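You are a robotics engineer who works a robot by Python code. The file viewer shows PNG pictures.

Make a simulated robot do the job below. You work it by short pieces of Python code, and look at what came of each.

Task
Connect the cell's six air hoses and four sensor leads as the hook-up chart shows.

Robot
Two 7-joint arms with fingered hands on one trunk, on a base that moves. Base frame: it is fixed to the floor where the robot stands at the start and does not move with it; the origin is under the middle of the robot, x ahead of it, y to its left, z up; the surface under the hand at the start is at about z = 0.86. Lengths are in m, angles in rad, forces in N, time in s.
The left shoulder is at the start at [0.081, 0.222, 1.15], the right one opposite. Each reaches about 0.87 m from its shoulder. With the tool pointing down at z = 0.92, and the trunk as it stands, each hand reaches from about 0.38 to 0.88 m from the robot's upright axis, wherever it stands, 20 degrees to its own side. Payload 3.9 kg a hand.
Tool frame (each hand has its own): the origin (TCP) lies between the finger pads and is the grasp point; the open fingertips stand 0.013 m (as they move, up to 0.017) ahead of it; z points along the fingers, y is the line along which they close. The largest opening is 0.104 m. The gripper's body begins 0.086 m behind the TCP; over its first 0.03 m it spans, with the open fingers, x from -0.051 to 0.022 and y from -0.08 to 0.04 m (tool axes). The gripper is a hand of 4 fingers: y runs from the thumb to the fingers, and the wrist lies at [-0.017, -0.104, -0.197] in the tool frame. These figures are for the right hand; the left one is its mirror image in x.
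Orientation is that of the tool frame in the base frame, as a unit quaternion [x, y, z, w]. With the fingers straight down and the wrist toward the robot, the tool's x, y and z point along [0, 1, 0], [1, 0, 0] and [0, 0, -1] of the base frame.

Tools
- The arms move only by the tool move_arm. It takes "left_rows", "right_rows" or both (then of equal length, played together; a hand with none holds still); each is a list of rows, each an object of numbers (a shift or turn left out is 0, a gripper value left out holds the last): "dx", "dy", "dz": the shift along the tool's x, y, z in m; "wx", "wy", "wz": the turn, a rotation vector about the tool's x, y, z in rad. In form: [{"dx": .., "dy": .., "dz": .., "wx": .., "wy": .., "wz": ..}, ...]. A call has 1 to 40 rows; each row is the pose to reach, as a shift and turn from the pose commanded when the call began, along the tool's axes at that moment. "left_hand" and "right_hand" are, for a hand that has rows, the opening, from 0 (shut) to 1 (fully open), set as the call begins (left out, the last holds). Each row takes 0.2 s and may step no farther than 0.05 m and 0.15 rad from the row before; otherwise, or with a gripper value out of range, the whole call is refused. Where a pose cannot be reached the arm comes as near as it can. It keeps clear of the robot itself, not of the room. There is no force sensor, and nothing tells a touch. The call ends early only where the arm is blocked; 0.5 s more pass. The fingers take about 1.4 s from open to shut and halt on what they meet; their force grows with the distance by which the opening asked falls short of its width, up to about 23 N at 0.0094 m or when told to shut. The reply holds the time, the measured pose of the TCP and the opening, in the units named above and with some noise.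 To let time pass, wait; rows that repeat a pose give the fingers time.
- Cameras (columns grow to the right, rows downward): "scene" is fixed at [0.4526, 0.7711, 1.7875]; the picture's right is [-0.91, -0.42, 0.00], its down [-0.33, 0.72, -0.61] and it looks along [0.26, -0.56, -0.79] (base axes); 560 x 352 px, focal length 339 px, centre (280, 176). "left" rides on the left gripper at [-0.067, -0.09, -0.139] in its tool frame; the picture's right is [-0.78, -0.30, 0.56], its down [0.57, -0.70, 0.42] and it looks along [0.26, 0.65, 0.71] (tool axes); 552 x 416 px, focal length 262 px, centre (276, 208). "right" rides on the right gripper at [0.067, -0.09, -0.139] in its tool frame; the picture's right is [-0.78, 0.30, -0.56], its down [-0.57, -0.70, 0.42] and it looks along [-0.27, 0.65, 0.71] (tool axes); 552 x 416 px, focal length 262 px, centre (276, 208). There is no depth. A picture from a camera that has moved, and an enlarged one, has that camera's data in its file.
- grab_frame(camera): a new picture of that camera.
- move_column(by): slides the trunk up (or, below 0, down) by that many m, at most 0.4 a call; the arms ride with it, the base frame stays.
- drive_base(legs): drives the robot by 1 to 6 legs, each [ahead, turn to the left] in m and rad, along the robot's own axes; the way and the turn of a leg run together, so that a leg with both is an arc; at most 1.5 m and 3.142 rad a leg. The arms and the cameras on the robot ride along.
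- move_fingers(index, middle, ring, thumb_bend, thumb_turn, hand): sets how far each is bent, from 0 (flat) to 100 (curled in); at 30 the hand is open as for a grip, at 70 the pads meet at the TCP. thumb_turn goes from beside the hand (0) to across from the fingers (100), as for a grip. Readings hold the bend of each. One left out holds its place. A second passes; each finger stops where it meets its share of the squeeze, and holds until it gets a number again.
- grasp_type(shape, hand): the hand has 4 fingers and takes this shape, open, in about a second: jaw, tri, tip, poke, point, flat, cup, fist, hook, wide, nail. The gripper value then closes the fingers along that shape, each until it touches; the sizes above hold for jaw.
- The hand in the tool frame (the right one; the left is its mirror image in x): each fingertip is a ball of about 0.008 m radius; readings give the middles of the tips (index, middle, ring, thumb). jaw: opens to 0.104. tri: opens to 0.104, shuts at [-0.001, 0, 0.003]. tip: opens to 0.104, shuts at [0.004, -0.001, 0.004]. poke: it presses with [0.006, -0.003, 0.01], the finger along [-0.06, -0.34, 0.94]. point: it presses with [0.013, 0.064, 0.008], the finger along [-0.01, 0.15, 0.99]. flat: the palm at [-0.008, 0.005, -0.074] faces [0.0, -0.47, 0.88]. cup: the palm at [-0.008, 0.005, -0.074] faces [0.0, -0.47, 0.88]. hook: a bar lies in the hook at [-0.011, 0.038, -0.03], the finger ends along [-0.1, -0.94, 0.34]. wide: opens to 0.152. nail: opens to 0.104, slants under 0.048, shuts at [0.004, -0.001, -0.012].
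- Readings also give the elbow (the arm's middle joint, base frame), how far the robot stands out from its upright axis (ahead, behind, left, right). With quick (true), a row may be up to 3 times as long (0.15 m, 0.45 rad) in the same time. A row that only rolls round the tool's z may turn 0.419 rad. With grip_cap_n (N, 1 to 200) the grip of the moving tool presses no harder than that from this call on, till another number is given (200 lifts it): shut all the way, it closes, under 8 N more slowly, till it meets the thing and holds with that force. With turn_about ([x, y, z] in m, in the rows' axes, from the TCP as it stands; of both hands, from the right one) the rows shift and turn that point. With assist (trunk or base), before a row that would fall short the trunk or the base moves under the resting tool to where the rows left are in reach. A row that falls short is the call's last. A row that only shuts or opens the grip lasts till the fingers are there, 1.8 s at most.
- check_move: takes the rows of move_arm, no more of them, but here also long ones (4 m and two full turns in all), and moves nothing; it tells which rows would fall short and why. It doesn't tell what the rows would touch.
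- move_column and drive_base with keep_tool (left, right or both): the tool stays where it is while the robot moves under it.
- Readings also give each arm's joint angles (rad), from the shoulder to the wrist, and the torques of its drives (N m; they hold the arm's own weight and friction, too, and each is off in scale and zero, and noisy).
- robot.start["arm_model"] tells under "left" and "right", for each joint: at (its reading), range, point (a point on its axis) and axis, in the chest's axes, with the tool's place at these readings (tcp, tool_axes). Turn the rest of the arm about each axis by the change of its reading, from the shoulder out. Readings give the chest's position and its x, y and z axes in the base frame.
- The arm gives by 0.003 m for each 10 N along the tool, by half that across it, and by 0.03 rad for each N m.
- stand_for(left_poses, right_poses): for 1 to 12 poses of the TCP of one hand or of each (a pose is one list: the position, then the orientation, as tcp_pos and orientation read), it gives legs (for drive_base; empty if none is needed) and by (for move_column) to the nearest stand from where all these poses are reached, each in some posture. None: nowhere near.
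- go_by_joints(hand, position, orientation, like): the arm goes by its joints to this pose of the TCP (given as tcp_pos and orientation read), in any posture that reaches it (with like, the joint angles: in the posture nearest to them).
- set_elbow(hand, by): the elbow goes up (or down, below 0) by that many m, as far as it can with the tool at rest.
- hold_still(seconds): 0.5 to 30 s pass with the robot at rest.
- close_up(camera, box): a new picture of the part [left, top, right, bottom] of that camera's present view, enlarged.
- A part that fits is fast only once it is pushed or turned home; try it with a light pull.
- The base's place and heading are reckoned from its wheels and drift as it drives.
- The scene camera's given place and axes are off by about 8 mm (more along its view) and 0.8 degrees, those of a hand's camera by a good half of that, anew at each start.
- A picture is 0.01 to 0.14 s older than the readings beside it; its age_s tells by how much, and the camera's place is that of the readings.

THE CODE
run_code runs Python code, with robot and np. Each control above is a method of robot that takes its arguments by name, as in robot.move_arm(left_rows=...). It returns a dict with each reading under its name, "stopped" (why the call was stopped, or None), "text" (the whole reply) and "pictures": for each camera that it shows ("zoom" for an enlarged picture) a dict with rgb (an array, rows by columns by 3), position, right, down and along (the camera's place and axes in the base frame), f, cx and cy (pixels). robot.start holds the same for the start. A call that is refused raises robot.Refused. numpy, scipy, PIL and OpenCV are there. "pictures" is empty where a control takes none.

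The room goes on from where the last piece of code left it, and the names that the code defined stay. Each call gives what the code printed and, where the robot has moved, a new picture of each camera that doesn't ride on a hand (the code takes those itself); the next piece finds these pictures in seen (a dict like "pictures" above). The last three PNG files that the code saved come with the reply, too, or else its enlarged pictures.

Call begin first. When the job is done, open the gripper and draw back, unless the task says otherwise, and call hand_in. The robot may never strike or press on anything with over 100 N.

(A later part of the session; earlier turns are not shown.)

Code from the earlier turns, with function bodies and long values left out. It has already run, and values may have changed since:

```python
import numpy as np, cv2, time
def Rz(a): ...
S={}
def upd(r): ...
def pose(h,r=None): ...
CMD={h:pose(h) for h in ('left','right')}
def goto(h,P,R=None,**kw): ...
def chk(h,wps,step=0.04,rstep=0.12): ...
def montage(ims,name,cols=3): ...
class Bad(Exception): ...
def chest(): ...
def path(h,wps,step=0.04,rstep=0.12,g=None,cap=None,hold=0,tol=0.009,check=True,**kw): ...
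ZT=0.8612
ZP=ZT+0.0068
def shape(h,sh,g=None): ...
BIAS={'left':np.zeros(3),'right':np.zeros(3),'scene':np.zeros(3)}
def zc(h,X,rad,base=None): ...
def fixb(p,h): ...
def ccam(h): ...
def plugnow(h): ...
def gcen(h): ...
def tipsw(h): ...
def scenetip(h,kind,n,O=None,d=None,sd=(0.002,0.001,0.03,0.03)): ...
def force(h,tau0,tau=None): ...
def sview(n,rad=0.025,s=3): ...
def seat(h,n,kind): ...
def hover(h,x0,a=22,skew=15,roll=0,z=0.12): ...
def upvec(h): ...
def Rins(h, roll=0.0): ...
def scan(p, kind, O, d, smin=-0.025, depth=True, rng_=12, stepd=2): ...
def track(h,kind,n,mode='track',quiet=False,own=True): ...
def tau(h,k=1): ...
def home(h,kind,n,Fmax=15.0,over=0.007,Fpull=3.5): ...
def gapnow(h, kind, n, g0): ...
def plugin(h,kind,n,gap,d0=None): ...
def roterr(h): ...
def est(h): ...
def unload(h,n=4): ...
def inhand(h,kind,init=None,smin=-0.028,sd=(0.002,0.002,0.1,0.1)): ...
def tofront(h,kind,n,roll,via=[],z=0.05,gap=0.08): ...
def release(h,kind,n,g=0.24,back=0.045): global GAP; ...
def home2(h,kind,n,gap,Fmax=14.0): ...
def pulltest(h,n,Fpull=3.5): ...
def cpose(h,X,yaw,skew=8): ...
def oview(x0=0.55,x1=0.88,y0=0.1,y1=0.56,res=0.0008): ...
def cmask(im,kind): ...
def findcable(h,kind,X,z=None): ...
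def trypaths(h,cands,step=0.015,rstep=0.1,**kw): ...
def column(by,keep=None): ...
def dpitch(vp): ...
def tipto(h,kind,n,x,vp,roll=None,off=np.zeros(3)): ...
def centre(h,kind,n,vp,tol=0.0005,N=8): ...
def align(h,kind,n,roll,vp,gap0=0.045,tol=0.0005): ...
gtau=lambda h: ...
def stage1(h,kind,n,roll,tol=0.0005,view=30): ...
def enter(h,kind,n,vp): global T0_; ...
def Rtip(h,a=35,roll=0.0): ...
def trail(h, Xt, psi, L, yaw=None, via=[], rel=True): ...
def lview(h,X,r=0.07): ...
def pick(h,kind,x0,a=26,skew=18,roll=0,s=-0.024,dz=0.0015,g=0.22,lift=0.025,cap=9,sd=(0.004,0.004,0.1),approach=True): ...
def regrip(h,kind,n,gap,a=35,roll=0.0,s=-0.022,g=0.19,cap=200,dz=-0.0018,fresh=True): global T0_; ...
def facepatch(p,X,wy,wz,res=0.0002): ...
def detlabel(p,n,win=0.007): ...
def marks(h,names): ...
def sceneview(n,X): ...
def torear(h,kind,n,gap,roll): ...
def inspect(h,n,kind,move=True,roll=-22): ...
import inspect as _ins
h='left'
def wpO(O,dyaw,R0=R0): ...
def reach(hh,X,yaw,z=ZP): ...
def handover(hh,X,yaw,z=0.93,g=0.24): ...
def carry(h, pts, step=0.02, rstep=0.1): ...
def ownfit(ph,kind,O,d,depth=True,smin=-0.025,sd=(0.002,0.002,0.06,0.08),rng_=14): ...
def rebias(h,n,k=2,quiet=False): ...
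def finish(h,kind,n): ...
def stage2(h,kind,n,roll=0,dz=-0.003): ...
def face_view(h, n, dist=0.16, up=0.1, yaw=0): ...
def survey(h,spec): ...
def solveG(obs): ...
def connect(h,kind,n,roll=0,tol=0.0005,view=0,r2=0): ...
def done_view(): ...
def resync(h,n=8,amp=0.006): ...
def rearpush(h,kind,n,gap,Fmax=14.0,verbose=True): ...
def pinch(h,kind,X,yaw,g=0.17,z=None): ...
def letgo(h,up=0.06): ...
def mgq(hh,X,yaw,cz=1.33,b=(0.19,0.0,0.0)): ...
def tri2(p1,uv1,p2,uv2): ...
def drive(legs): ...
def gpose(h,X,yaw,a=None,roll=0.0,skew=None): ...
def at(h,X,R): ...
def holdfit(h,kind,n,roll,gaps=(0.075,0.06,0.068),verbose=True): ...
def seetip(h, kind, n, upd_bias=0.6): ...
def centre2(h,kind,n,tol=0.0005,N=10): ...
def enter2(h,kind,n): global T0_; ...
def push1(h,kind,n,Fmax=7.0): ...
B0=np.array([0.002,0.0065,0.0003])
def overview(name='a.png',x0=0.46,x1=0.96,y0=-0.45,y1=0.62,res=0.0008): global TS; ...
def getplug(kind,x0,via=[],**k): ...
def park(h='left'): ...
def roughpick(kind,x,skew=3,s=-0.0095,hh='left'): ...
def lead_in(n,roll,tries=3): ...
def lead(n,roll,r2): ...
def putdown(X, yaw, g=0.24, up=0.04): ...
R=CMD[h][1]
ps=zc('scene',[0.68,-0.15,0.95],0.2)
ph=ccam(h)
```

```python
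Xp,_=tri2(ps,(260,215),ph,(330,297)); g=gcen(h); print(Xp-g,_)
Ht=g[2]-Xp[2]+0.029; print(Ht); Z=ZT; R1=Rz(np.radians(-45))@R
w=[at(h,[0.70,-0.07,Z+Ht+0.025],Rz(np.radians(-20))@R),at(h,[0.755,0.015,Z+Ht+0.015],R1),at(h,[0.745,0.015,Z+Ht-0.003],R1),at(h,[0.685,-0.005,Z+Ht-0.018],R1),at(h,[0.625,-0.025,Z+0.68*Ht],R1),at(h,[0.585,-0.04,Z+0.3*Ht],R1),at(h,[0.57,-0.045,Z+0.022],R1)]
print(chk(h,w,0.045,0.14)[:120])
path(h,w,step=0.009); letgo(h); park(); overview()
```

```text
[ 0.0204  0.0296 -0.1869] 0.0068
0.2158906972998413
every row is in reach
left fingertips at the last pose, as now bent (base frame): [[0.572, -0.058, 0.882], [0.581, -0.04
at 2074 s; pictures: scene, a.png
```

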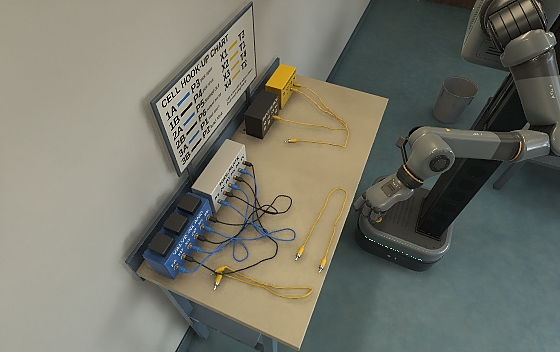

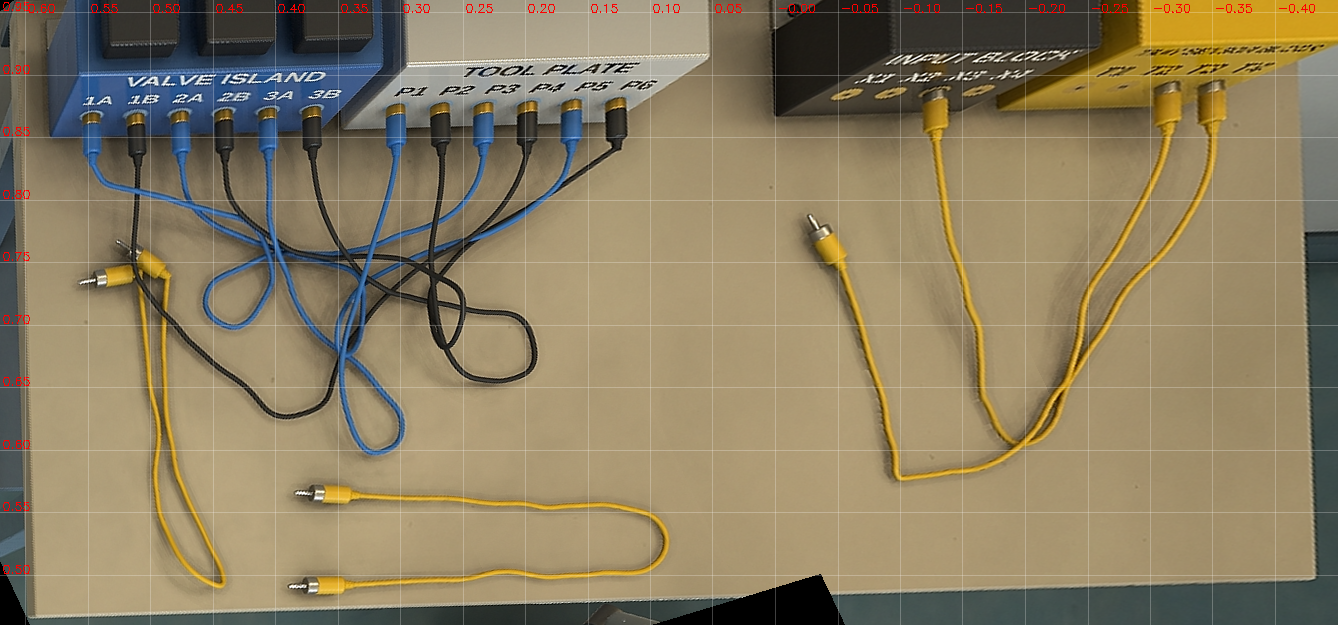

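```python
path(h,[cpose(h,[0.51,0.088,ZP+0.09],np.radians(-5))],step=0.04)
ims=pinch(h,'y',[0.532,0.087],np.radians(-5))
R=CMD[h][1]
w=[at(h,[0.545,0.04,ZP+0.018],R),at(h,[0.55,-0.06,ZP+0.018],Rz(-0.15)@R),at(h,[0.54,-0.145,ZP+0.012],Rz(-0.25)@R)]
print(chk(h,w,0.045,0.14)[:120])
path(h,w,step=0.01); letgo(h); park(); overview()
```

```text
cable [0.5319 0.0877] 7.7
  tips [0.4 1.5]
  tipd 13.1
every row is in reach
left fingertips at the last pose, as now bent (base frame): [[0.545, -0.149, 0.88], [0.527, -0.156
at 2096 s; pictures: scene, a.png
```

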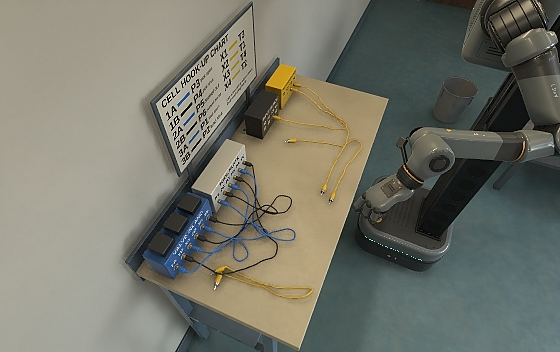

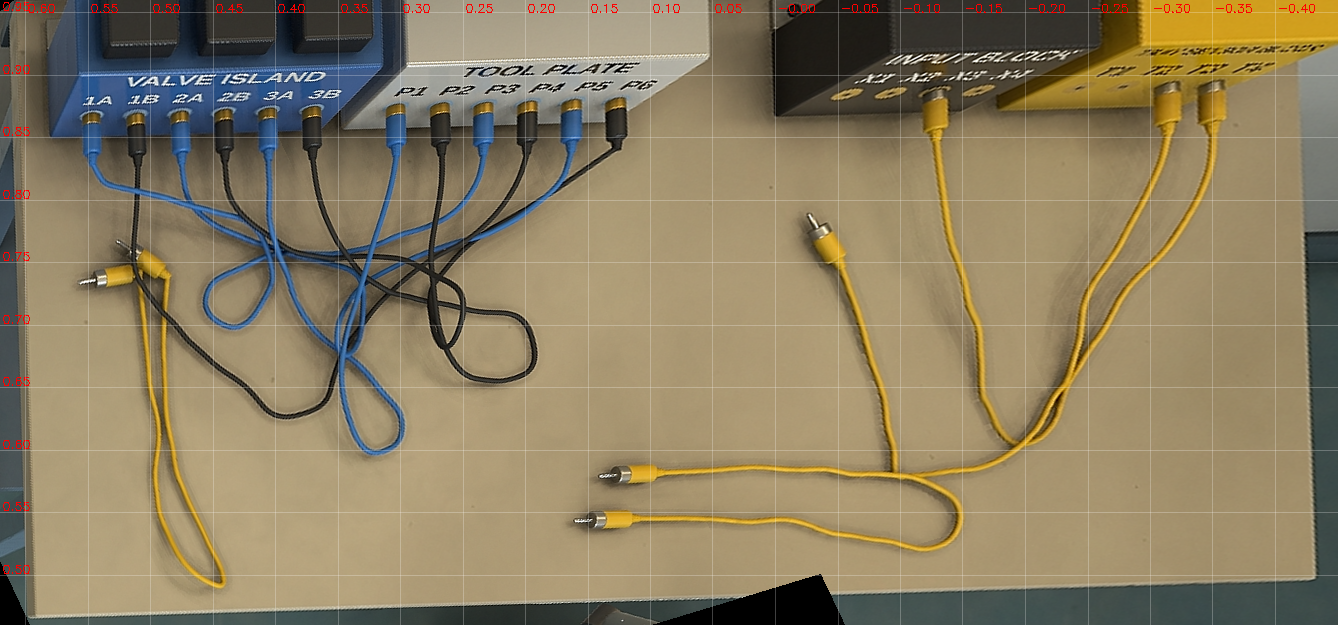

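```python
src=_ins.getsource(pick).replace("G=np.r_[x[:2],ZP]+(s+0.015)*dirv(x[2])","G=np.r_[x[:2],ZP]+(s+0.015)*dirv(x[2])+(0.001 if h=='left' else -0.001)*dirv(x[2]+np.pi/2)")
exec(src)
x0=[0.582,0.113,np.radians(92)]
for cz in (0,):
    print(chest()[0][2],chk(h,[hover(h,x0,a=26,skew=16,z=0.10),gpose(h,[0.582,0.105,ZP],x0[2],a=np.radians(26),skew=np.radians(16))],0.045,0.14)[:260])
try:
    ims=getplug('y',[0.582,0.113,92],skew=16,s=-0.0245,g=0.21); montage(ims+[ccam(h)['rgb']],'a.png',2)
except Bad as e: print('BAD',e)
```

```text
1.3699 left hand would fall short: row 22 (row 22: joint 7 at its end (1 is at the shoulder); short by 0.016 m and 0.0 rad; another posture of the arm reaches the last pose; with assist the robot looks for a place from which the rows are in reach)
left fingertips at 
seen [0.5838 0.1163] 92.2 sc 0.57
BAD unreach: left hand would fall short: row 3 (row 3: joint 7 at its end (1 is at the shoulder); short by 0.008 m and 0.017 rad; another posture of the arm reaches the last pose; with assist the robot looks for a place from which the rows are in reach)
left fingertips at the last pose, as now bent (base frame):
at 2104 s; pictures: scene, 4967_zoom.png
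```

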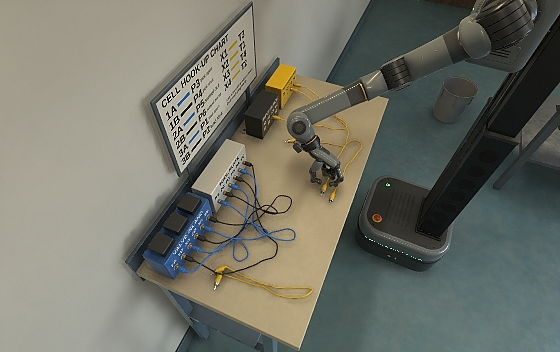

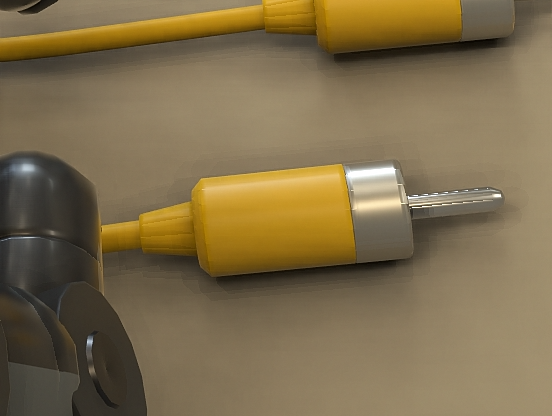

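```python
print(S['left_joint angles']); column(-0.08,keep='left'); print(S['left_joint angles'],pose(h)[0]-CMD[h][0])
try:
    ims=pick(h,'y',[0.5838,0.1163,np.radians(92)],skew=16,s=-0.0245,g=0.21); montage(ims+[ccam(h)['rgb']],'a.png',2)
except Bad as e: print('BAD',e)
```

```text
[0.744, -0.101, 1.335, 0.892, -1.316, -1.726, 3.005]
[0.799, -0.185, 1.314, 1.157, -1.384, -1.843, 2.834] [0. 0. 0.]
seen [0.5851 0.1152] 92.2 sc 0.55
  down [0.7 0.3 2.9] [3.9 2. ]
  closed 25.4 [2.5 1.7]
inhand sc 0.43 O_tool [-23.5 -10.8   0.3] d_tool [-0.84 -0.27  0.47] yaw,pitch [92.5 -3.4] grip s -24.3 tips above axis 1.7 tipd 26.4
at 2112 s; pictures: scene, a.png
```

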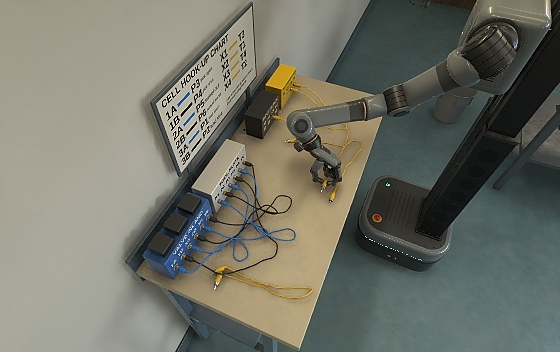

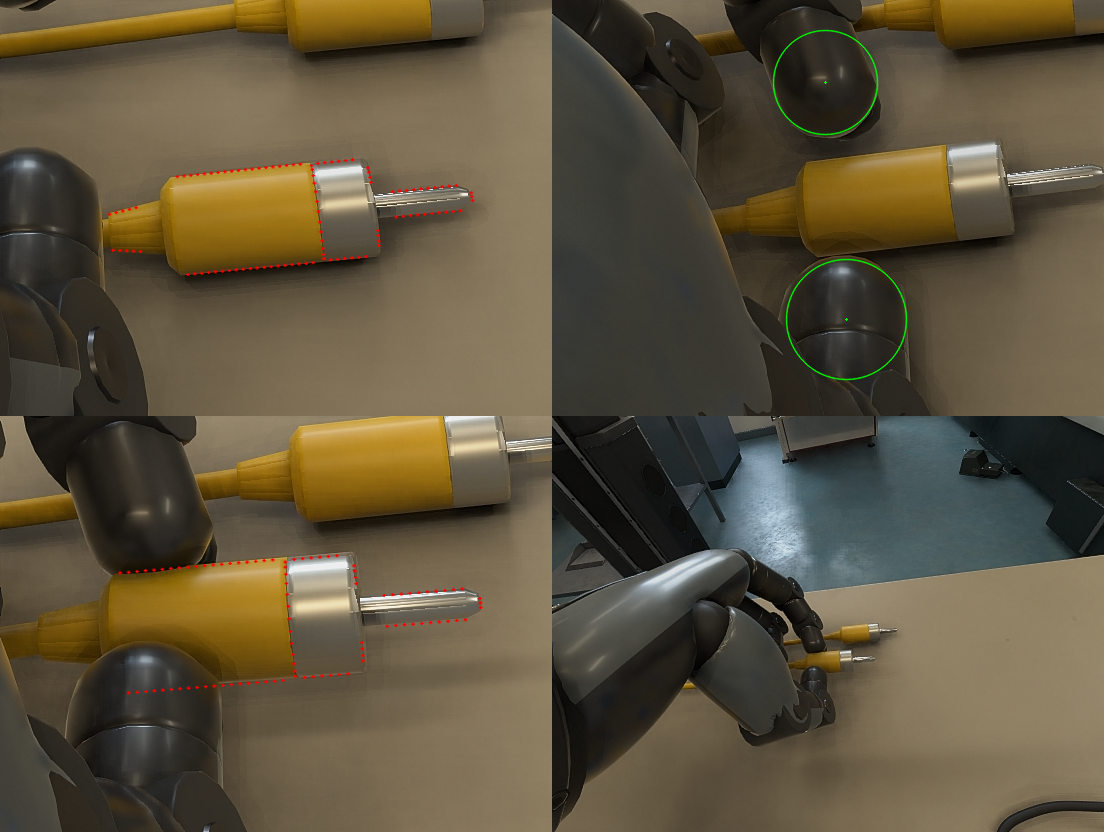

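```python
try:
    O0,d0=plugnow(h)
    carry(h,[([O0[0],O0[1],0.94],90),([0.64,0.10,1.0],35),([0.68,0.02,1.03],0),([0.71,-0.11,1.0],-5)],step=0.015)
    column(1.31-chest()[0][2],keep='left'); resync(h); resync(h,6)
    im,sc=inhand(h,'y'); print(S['left_joint angles'])
    tofront(h,'y','X4',14,z=0.025,gap=0.085)
    overview('b.png',y0=-0.45,y1=0.35,x0=0.44)
    montage([im,ccam(h)['rgb']],'a.png',2)
except Bad as e: print('BAD',e)
```

```text
resync [ 0.4 -0.7  1.9] [0.8 0.5 0.8] [ 0.07 -0.04 -0.04]
resync [-0.1 -0.8 -0.7] [1.2 0.7 0.6] [-0.06  0.07  0.13]
inhand sc 0.56 O_tool [-24.  -10.1   1. ] d_tool [-0.87 -0.3   0.38] yaw,pitch [-7.   2.5] grip s -23.5 tips above axis 4.7 tipd 24.6
[-0.012, -0.03, -0.34, 1.96, -0.84, -1.836, 1.97]
at 2130 s; pictures: scene, b.png, a.png
```

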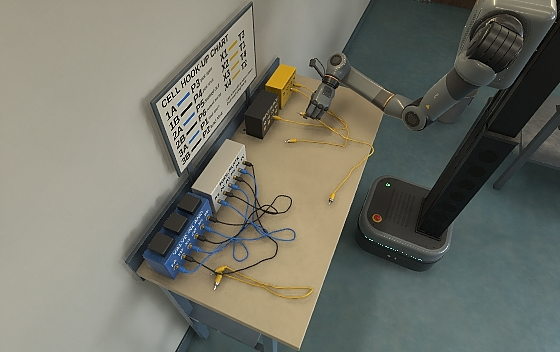

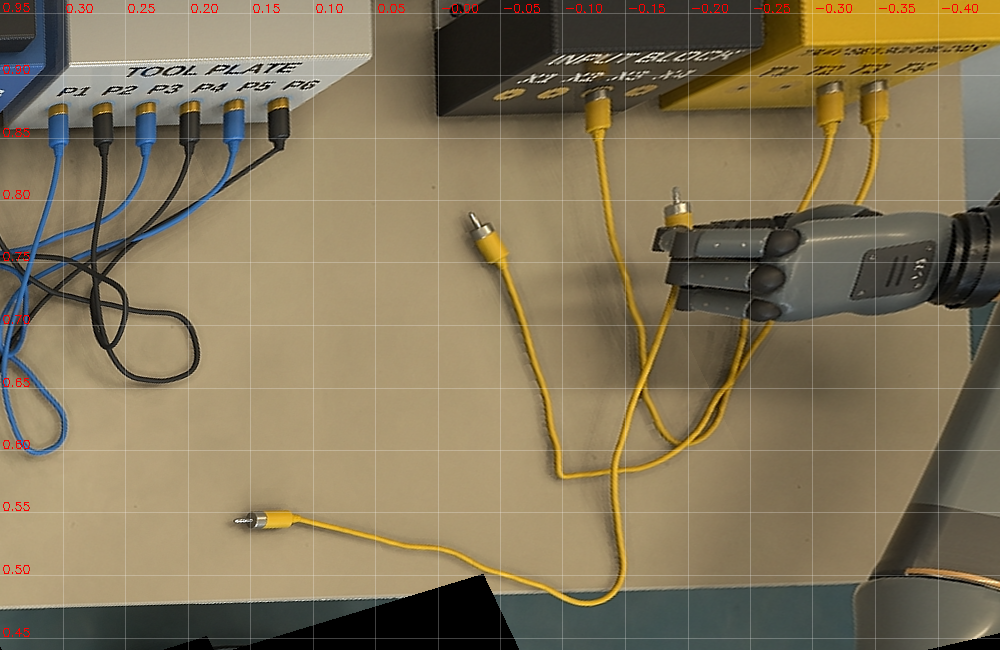

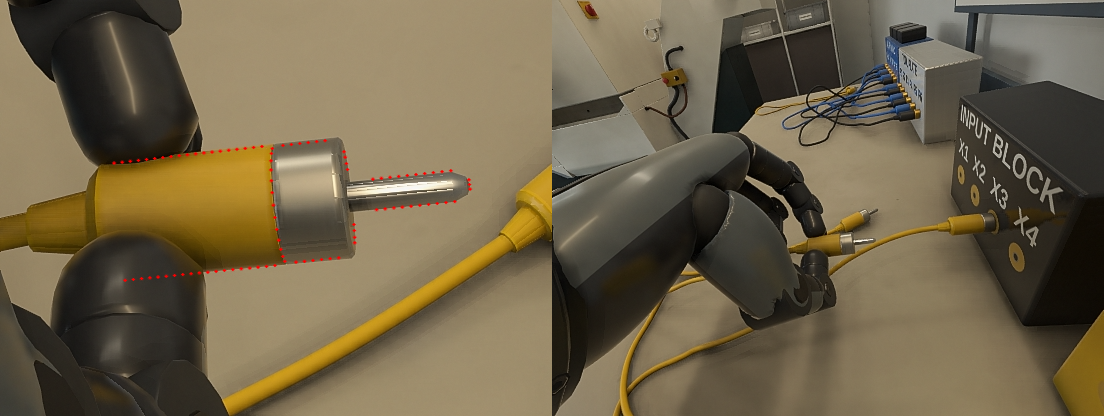

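```python
try: lead('X4',14,0)
except Bad as e: print('BAD',e)
```

```text
hf True bias [1.3 5.7 1.3] sc 0.53 0.45 own [1.1 0.8] st [ 2.4 -0.4] O [-24.1  -8.8   2.3] skew [2.2 0.6 0.2]
  hf True bias [1.9 5.6 1.5] sc 0.54 0.45 own [-1.4  1.2] st [-0.2 -0. ] O [-24.2  -9.    2. ] skew [2.  0.5 0.2]
  hf True bias [0.8 4.7 1.9] sc 0.53 0.46 own [-1.7  1.4] st [-0.3  0.1] O [-24.1  -8.7   2.4] skew [2.7 0.6 0.3]
   centre [-2.1  1.4 -0.7] 0.37 [ 0.5 -1. ]
   centre [-2.8  0.6 -0.1] 0.36 [ 0.9 -0.2]
   centre [-2.3 -0.9  0.4] 0.40 [ 0.2 -0.1]
   centre [-3.1 -0.7  0.3] 0.39 [0.8 0.2]
   centre [-2.8 -0.8  0.3] 0.39 [0.4 0.4]
   centre [-3.5  0.9 -1.1] 0.36 [ 0.2 -0.6]
   centre [-3.7  0.4  0.3] 0.37 [-1.  -0.1]
  tip [ 0.8  0.7 -0. ] sc 0.39 hand [1.4 0.4 0.2] F [ 1.3  0.4 -0.6]
  tip [ 2.4  0.2 -0.1] sc 0.38 hand [ 2.5  0.2 -0.1] F [ 0.8  0.7 -0.4]
  tip [2.7 0.5 0.1] sc 0.40 hand [3.4 0.5 0.1] F [ 1.7  1.  -0.3]
  tip [ 3.1  0.3 -0.1] sc 0.38 hand [ 4.8  0.5 -0.3] F [ 3.6  1.1 -0.6]
  push1 [(-9.6, 3.6), (-7.2, 4.2), (-5.0, 4.3), (-4.5, 5.1), (-3.2, 6.8), (-2.0, 8.4)] [ 8.4  0.6 -0.6]
  seen [10.8  0.5 -0.5] 0.29 False
bias [2.  6.6 0.5] 3 maxres 0.42
SEAT X4 [-6.5  1.5 -1.8] [ 2.8 -3.2] sc 0.46
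bias [2.5 6.5 0.6] 3 maxres 0.52
  tips off [1.3 0.  0.1]
  gripped 16.9 [-0.8  0.2 -1.2]
  gap/dir/F -6.5/(0,0)/-1 -5.6/(0,-1)/2 -5.9/(-1,3)/6 -6.3/(-2,6)/9 -7.1/(-2,5)/9 -6.3/(-2,4)/12 -6.1/(-1,1)/15 -5.0/(-1,1)/15 -4.7/(-1,2)/18 -0.6/(-1,6)/12 -0.5/(-1,3)/12 0.1/(0,1)/12 0.5/(-1,4)/15 0.5/(-2,4)/16 0.5/(-2,3)/16 0.4/(-2,2)/16 0.3/(-1,4)/15 0.4/(-2,4)/15 0.6/(-2,3)/14 0.1/(-2,5)/14 0.1/(-0,0)/14 F [13.7 -6.2 -1.4] sc 0.38
pushed 0.1 True 13.2
bias [1.7 6.9 0.4] 3 maxres 0.49
SEAT X4 [-1.   0.1 -0.5] [-0.1 -0.7] sc 0.42
INSPECT X4 gap -1.12 dir [-1.6  2. ] sc 0.40
at 2179 s; pictures: scene, a.png
```

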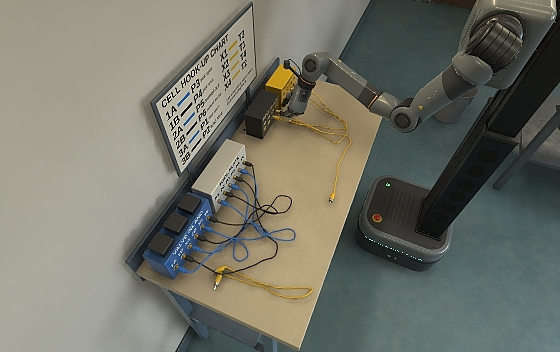

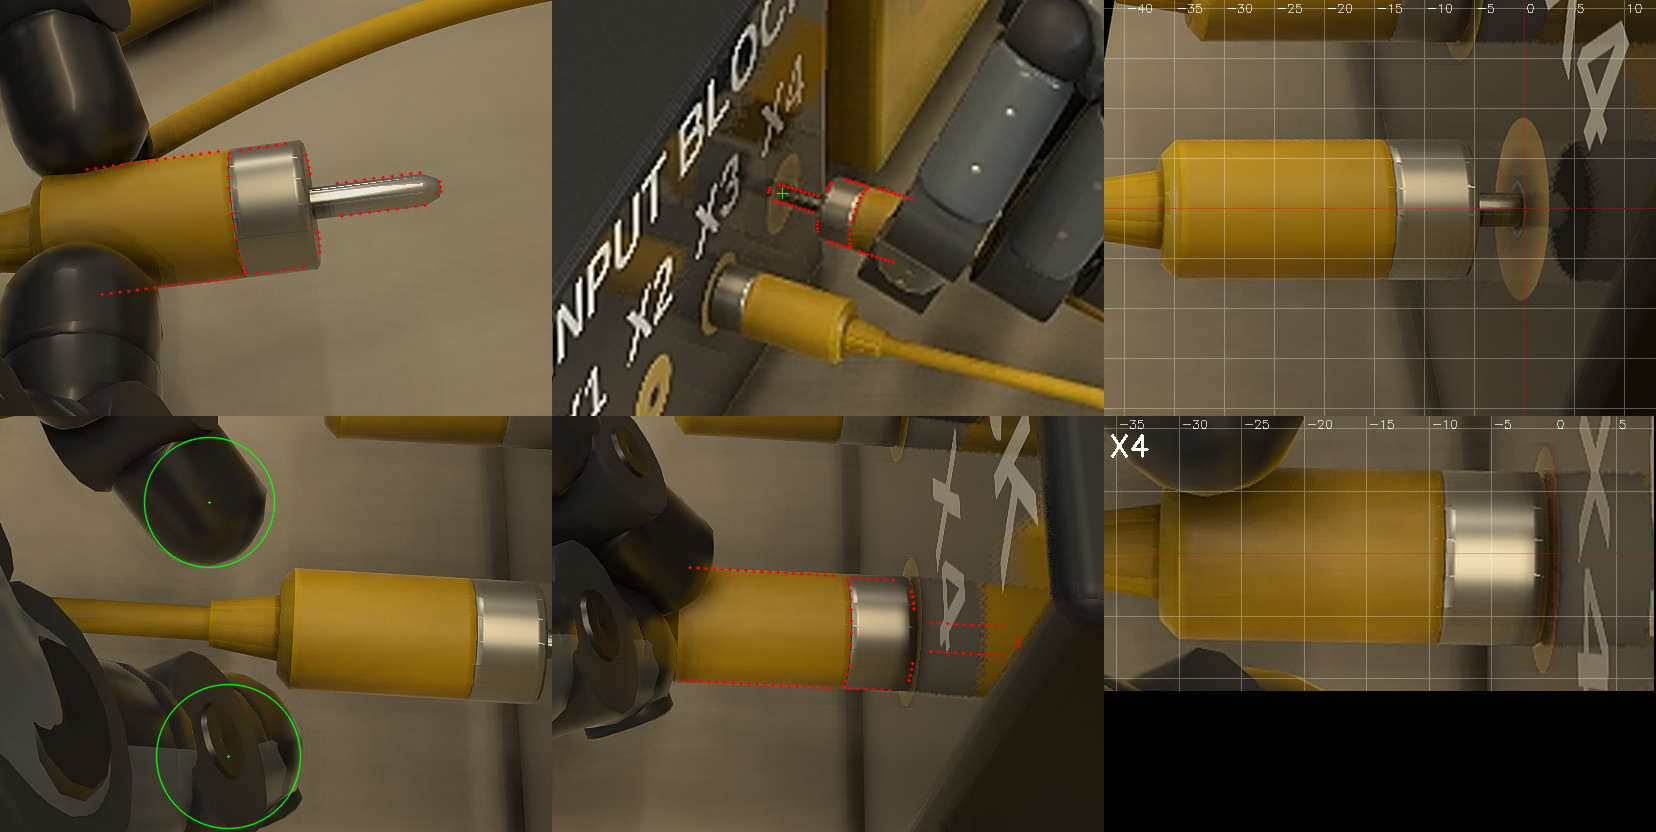

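```python
done_view()
```

```text
at 2191 s; pictures: scene, a.png
```

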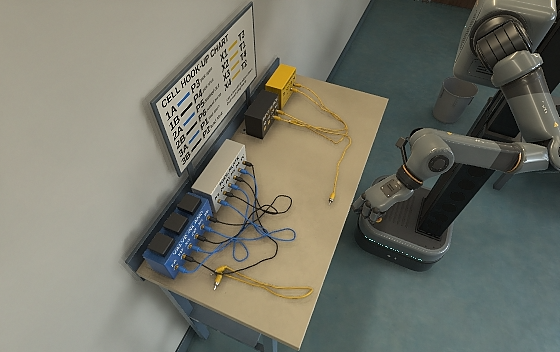

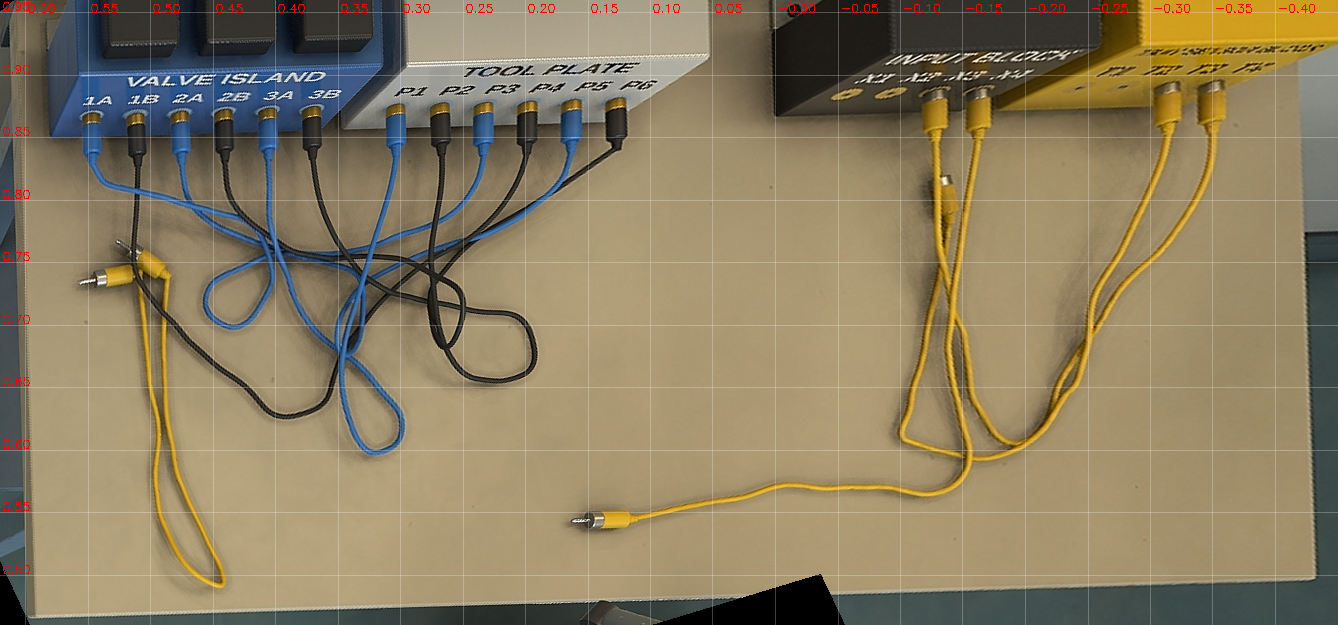

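```python
try:
    column(1.29-chest()[0][2])
    ims=getplug('y',[0.545,0.133,93],skew=16,s=-0.0245)
    O0,d0=plugnow(h)
    carry(h,[([O0[0],O0[1],0.94],90),([0.58,0.08,1.0],35),([0.63,-0.03,1.03],0),([0.68,-0.16,1.02],-10),([0.72,-0.235,0.99],-12)],step=0.015)
    column(1.32-chest()[0][2],keep='left'); resync(h); resync(h,6)
    im,sc=inhand(h,'y')
    tofront(h,'y','T2',-22,z=0.025,gap=0.085)
    overview('b.png',y0=-0.45,y1=0.35,x0=0.44)
    montage([ims[1],im,ccam(h)['rgb']],'a.png',3)
except Bad as e: print('BAD',e)
```

```text
seen [0.5483 0.1385] 90.9 sc 0.55
  down [-0.1 -0.2  2.2] [3.  1.4]
  closed 26.3 [3.1 1.1]
inhand sc 0.48 O_tool [-21.8  -8.1   2.9] d_tool [-0.86 -0.3   0.41] yaw,pitch [89.9  0.4] grip s -22.8 tips above axis 6.3 tipd 25.2
BAD unreach: left hand would fall short: row 8, 9, 10, 11, 12, 13, 14, 15, 16, 17, 18, 19, 20, 21, 22, 23, 24, 25, 26, 27, 28, 29, 30, 31, 32, 33, 34, 35, 36, 37, 38 (row 8: the arm would meet the robot's body; short by 0.012 m and 0.122 rad; the last pose is in reach with the trunk moved by 0.1 m; with assist t
at 2204 s; pictures: scene, 5223_zoom.png, 5230_zoom.png, 5237_zoom.png
```

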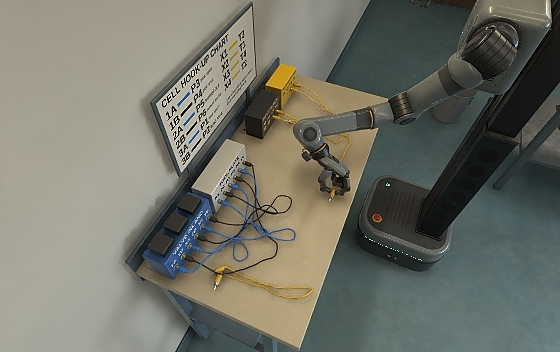

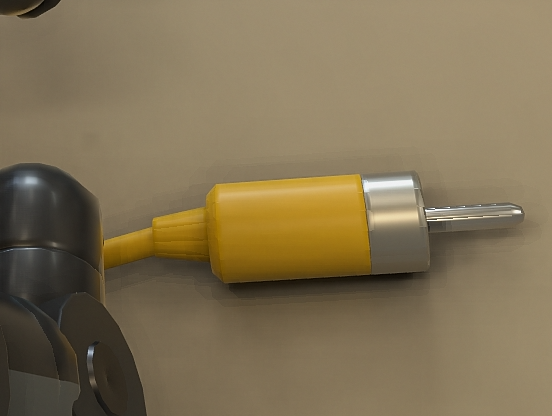

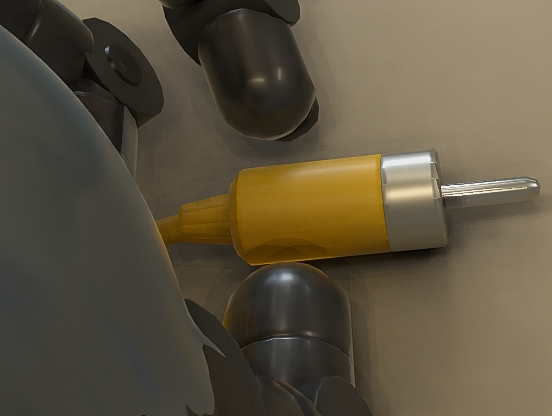

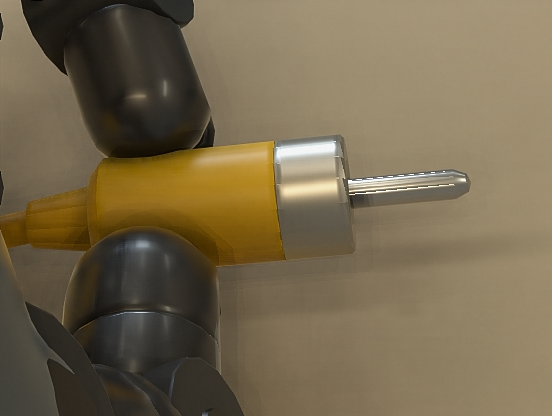

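```python
try:
    column(0.05); O0,d0=plugnow(h)
    carry(h,[([O0[0]+0.02,O0[1]-0.005,0.95],85),([0.64,0.10,1.0],35),([0.68,0.02,1.03],0)],step=0.015)
    carry(h,[([0.70,-0.14,1.02],-10),([0.725,-0.235,0.99],-12)],step=0.015)
    column(1.32-chest()[0][2],keep='left'); resync(h); resync(h,6)
    im,sc=inhand(h,'y')
    tofront(h,'y','T2',-22,z=0.025,gap=0.085)
    overview('b.png',y0=-0.45,y1=0.35,x0=0.44)
    montage([im,ccam(h)['rgb']],'a.png',3)
except Bad as e: print('BAD',e)
```

```text
resync [ 0.3 -0.   1. ] [0.8 0.8 0.9] [ 0.06 -0.01 -0.12]
resync [-0.  -0.4 -1.2] [1.2 1.1 0.5] [ 0.01 -0.06  0.01]
inhand sc 0.53 O_tool [-23.5  -9.3   0.2] d_tool [-0.9  -0.31  0.29] yaw,pitch [-12.8   7.6] grip s -22.1 tips above axis 6.0 tipd 25.0
at 2227 s; pictures: scene, b.png, a.png
```

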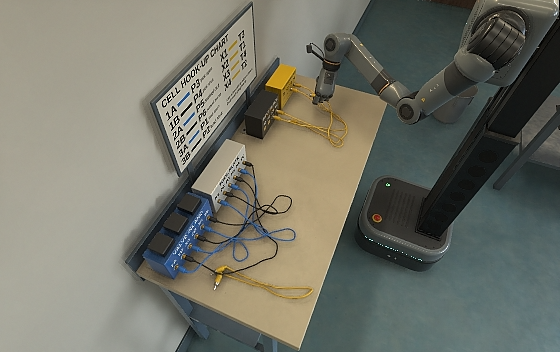

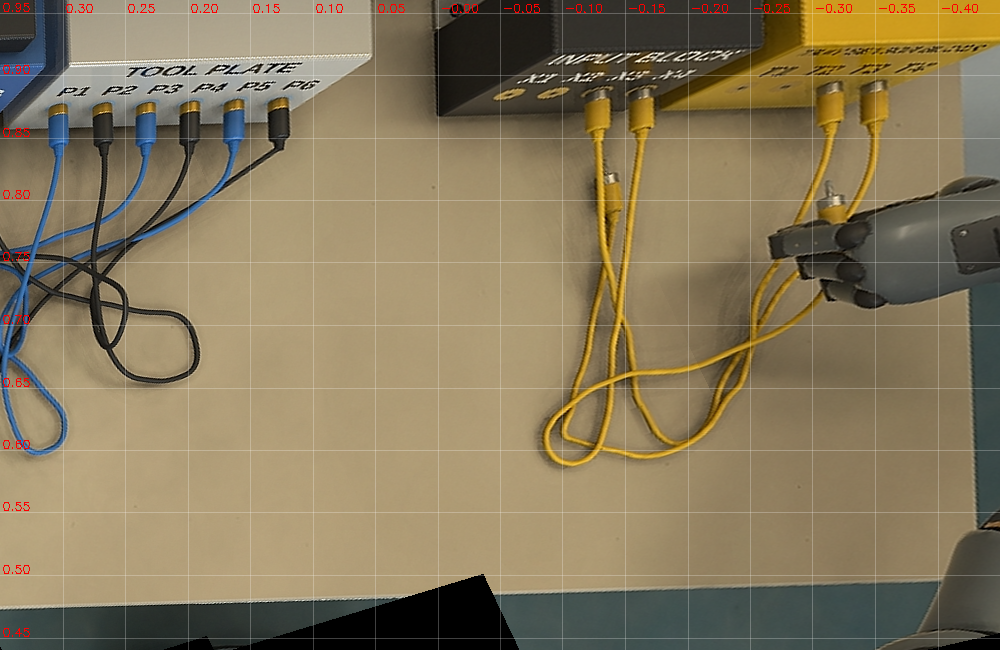

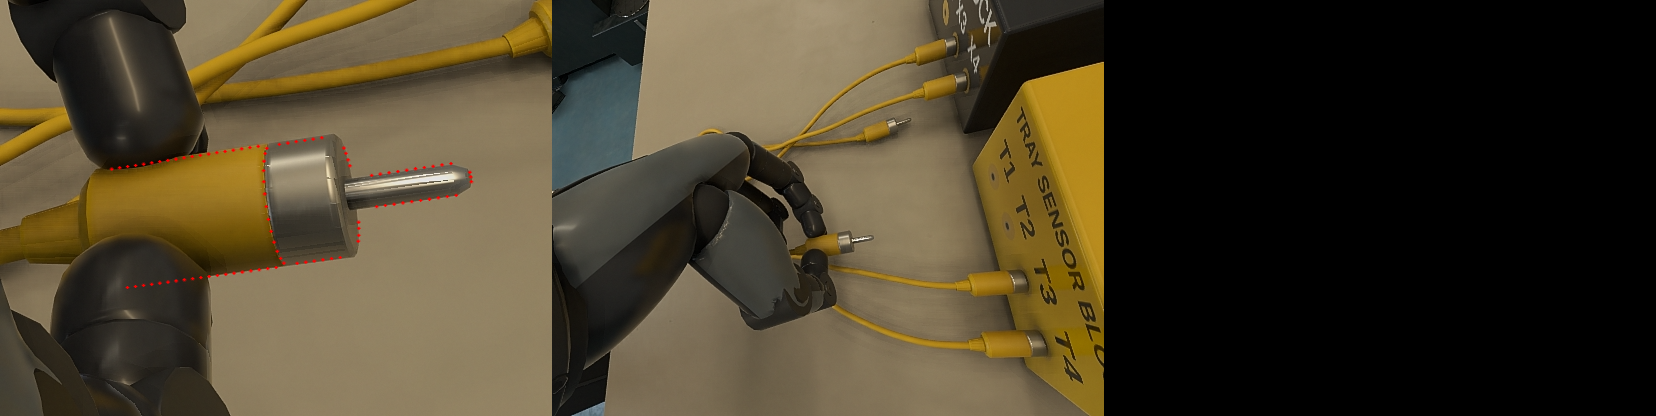

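```python
try: lead('T2',-22,-12)
except Bad as e: print('BAD',e)
```

```text
hf True bias [4.1 6.9 0.7] sc 0.45 0.43 own [ 1.8 -0.9] st [ 2.2 -3.2] O [-24.9  -9.7  -1.5] skew [-0.2 -0.1  0. ]
  hf True bias [3.8 6.7 0.4] sc 0.44 0.41 own [-0.9  0.5] st [-0.5 -1.6] O [-24.7  -9.5  -1.2] skew [ 0.2  0.1 -0. ]
  hf True bias [4.3 6.3 0.4] sc 0.43 0.41 own [-0.6  0.8] st [-0.3 -0.5] O [-24.7  -9.5  -1.2] skew [ 0.  0. -0.]
   centre [-3.5  0.2  1.1] 0.39 [-0.4  0.1]
   centre [-3.7 -0.7  0.2] 0.40 [0.6 0.1]
   centre [-3.4 -0.6  0.4] 0.39 [-0.3  0.7]
   centre [-3.6 -0.2  0.5] 0.39 [0.1 1.2]
  tip [ 0.6 -0.1  0.8] sc 0.38 hand [ 0.5 -0.1  0.7] F [ 0.4  0.1 -0.2]
  tip [ 2.7  0.4 -0.4] sc 0.36 hand [ 2.7 -0.7  0.9] F [ 0.9 -0.1 -0.2]
  tip [ 4.   0.4 -0.3] sc 0.35 hand [ 3.9 -0.2  0.4] F [ 1.5 -0.2  0.1]
  push1 [(-10.1, 1.5), (-8.7, 2.7), (-8.9, 4.3), (-6.5, 3.7), (-4.5, 4.7), (-3.2, 7.3)] [ 7.3  0.9 -0.8]
  seen [7.7 0.6 0.2] 0.31 True
bias [3.8 6.5 0.8] 3 maxres 0.40
SEAT T2 [-6.1  0.4 -0.6] [-1.4  5.1] sc 0.49
bias [4.3 7.4 0.8] 4 maxres 0.52
  tips off [ 0.9 -0.4 -0.7]
  gripped 16.4 [ 0.5 -0.6 -0.3]
  gap/dir/F -7.1/(1,4)/1 -5.9/(-0,4)/5 -5.1/(-1,5)/7 -4.9/(-1,5)/7 -5.6/(-0,2)/7 -4.6/(0,-1)/11 -0.8/(-0,1)/11 -0.6/(0,-2)/10 0.2/(-0,1)/13 0.3/(-0,1)/14 F [13.7 -2.  -1.6] sc 0.42
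pushed 0.3 True 16.7
bias [3.1 7.  0.3] 3 maxres 0.38
SEAT T2 [-0.3  0.4 -0.8] [ 0.5 -5.3] sc 0.40
INSPECT T2 gap -0.15 dir [-0.1 -0. ] sc 0.37
at 2262 s; pictures: scene, a.png
```

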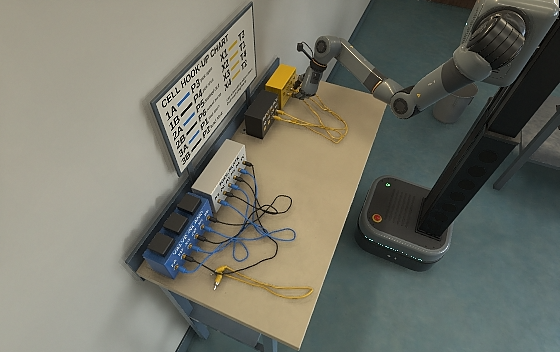

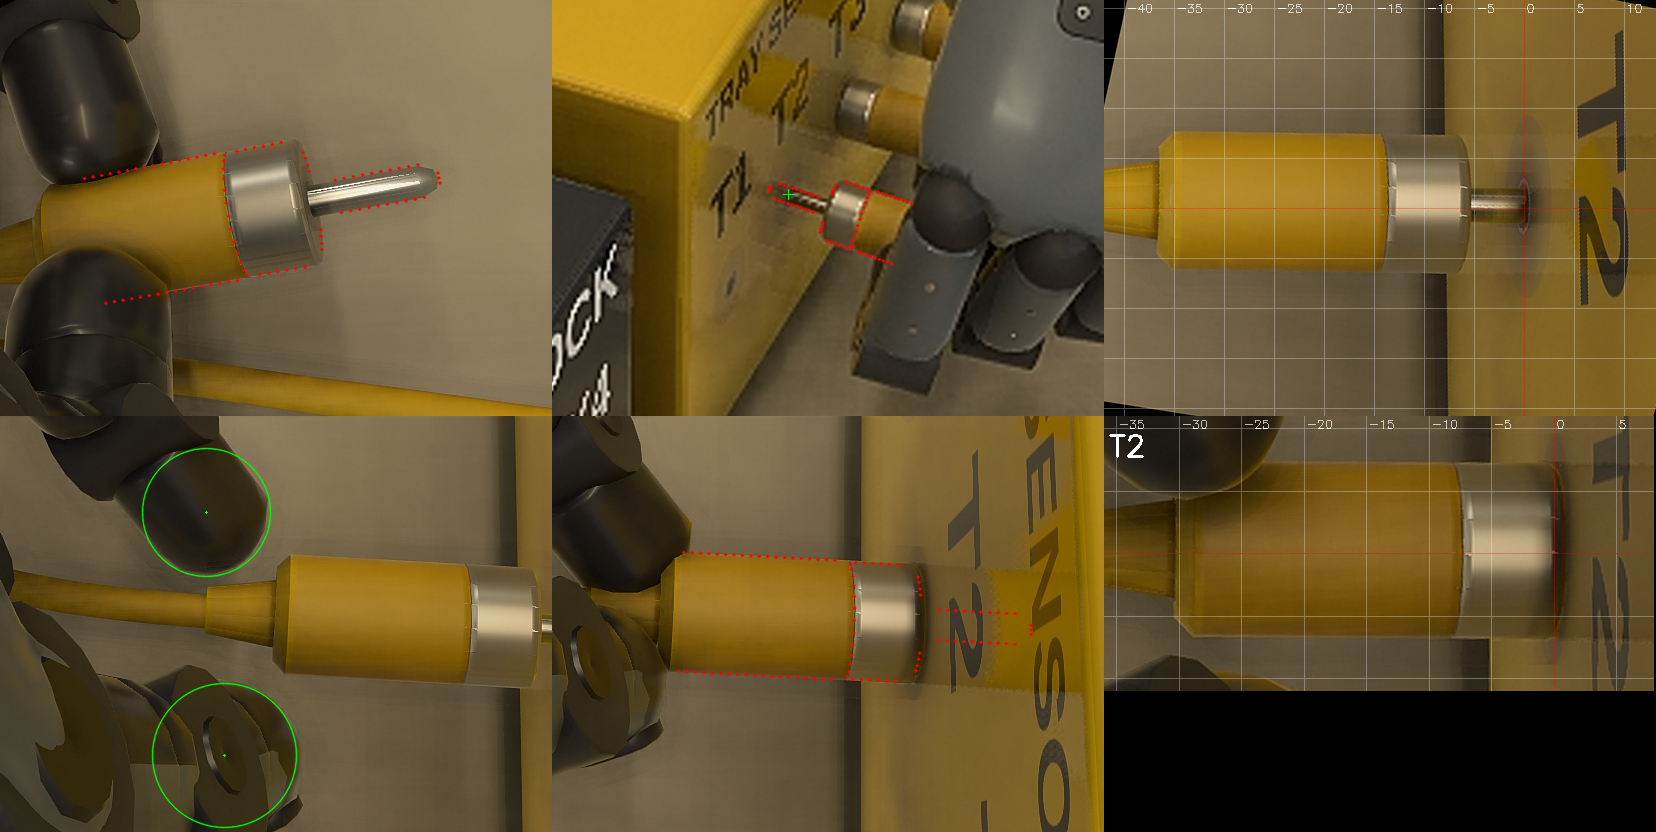

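```python
goto(h,CMD[h][0]+[-0.06,0,0.01],None); shape(h,'nail',0.26); BIAS[h]=B0.copy()
path(h,[cpose(h,[0.69,-0.02,ZP+0.13],np.radians(-60))],step=0.04)
p=ccam(h); ts=[p]+[zc(h,[x_,-0.13,ZP],0.06) for x_ in (0.62,0.70,0.78)]
montage([t['rgb'] for t in ts],'b.png',2)
park(); overview(y0=-0.45,y1=0.15,x0=0.48,x1=0.9,res=0.0005)
```

```text
at 2274 s; pictures: scene, b.png, a.png
```

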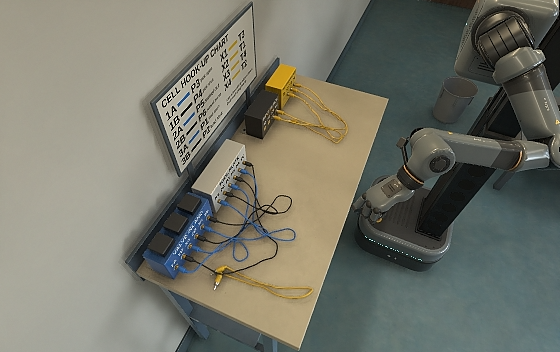

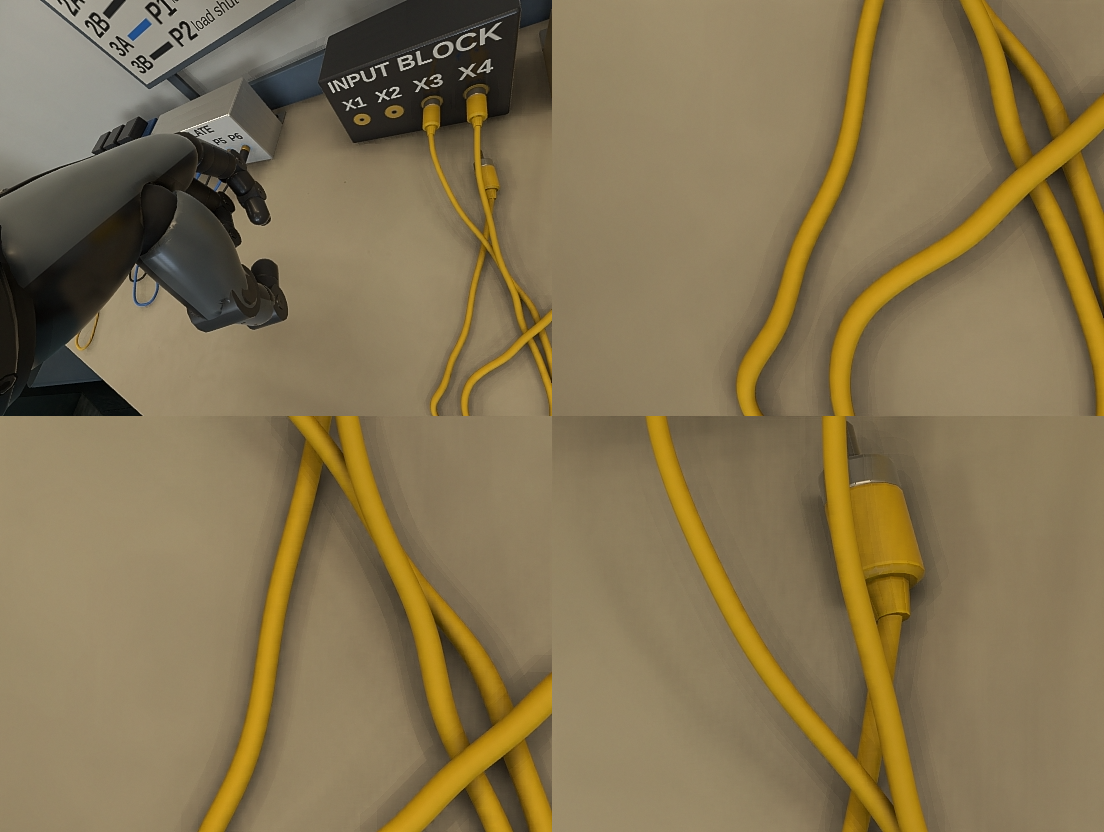

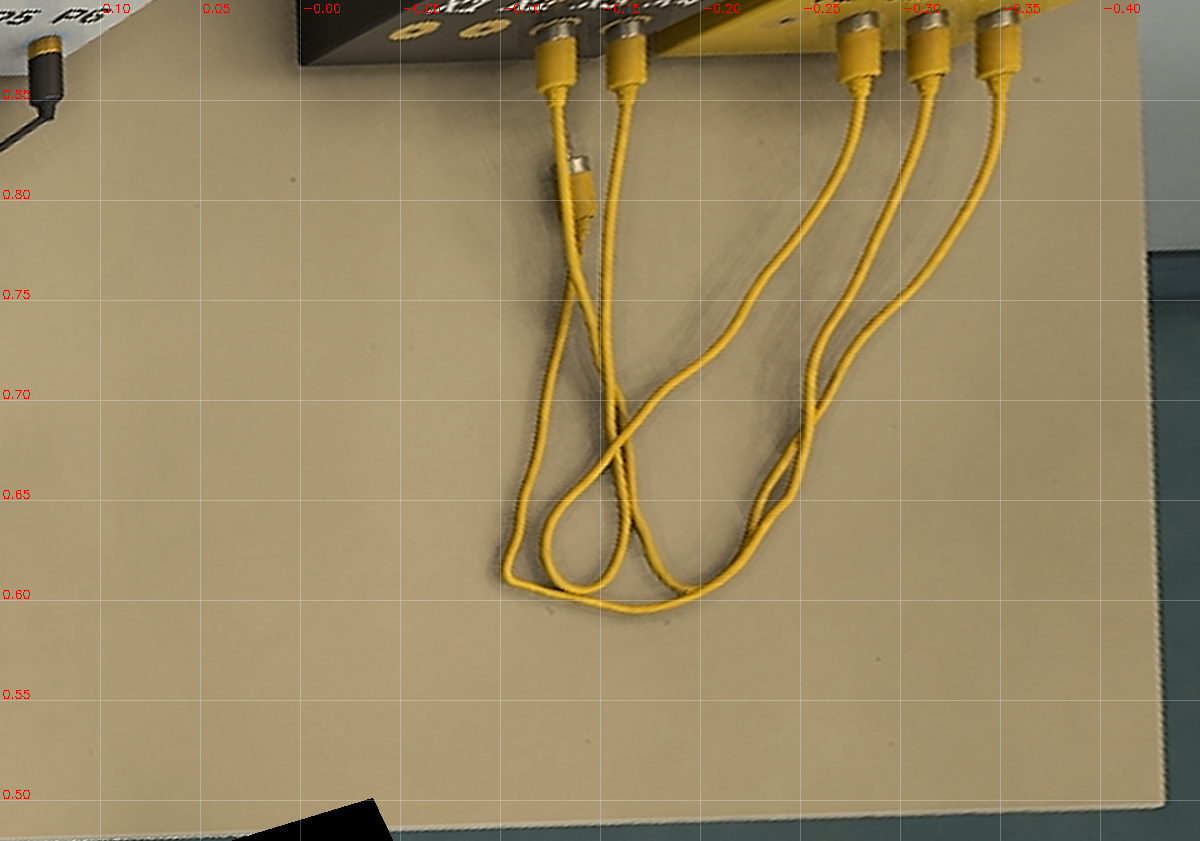

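```python
path(h,[cpose(h,[0.64,0.02,ZP+0.13],np.radians(0)),cpose(h,[0.655,-0.115,ZP+0.08],np.radians(-9))],step=0.04)
ims=pinch(h,'y',[0.688,-0.121],np.radians(-9))
R=CMD[h][1]
path(h,[at(h,[0.675,-0.09,ZP+0.014],R),at(h,[0.655,-0.03,ZP+0.014],Rz(0.2)@R),at(h,[0.66,0.025,ZP+0.012],Rz(0.45)@R)],step=0.007)
i1=ccam(h)['rgb']
letgo(h); park(); overview(); montage(ims+[i1],'b.png',2)
```

```text
cable [ 0.6873 -0.1258] -7.7
  tips [0.7 1.6]
  tipd 14.1
at 2297 s; pictures: scene, a.png, b.png
```

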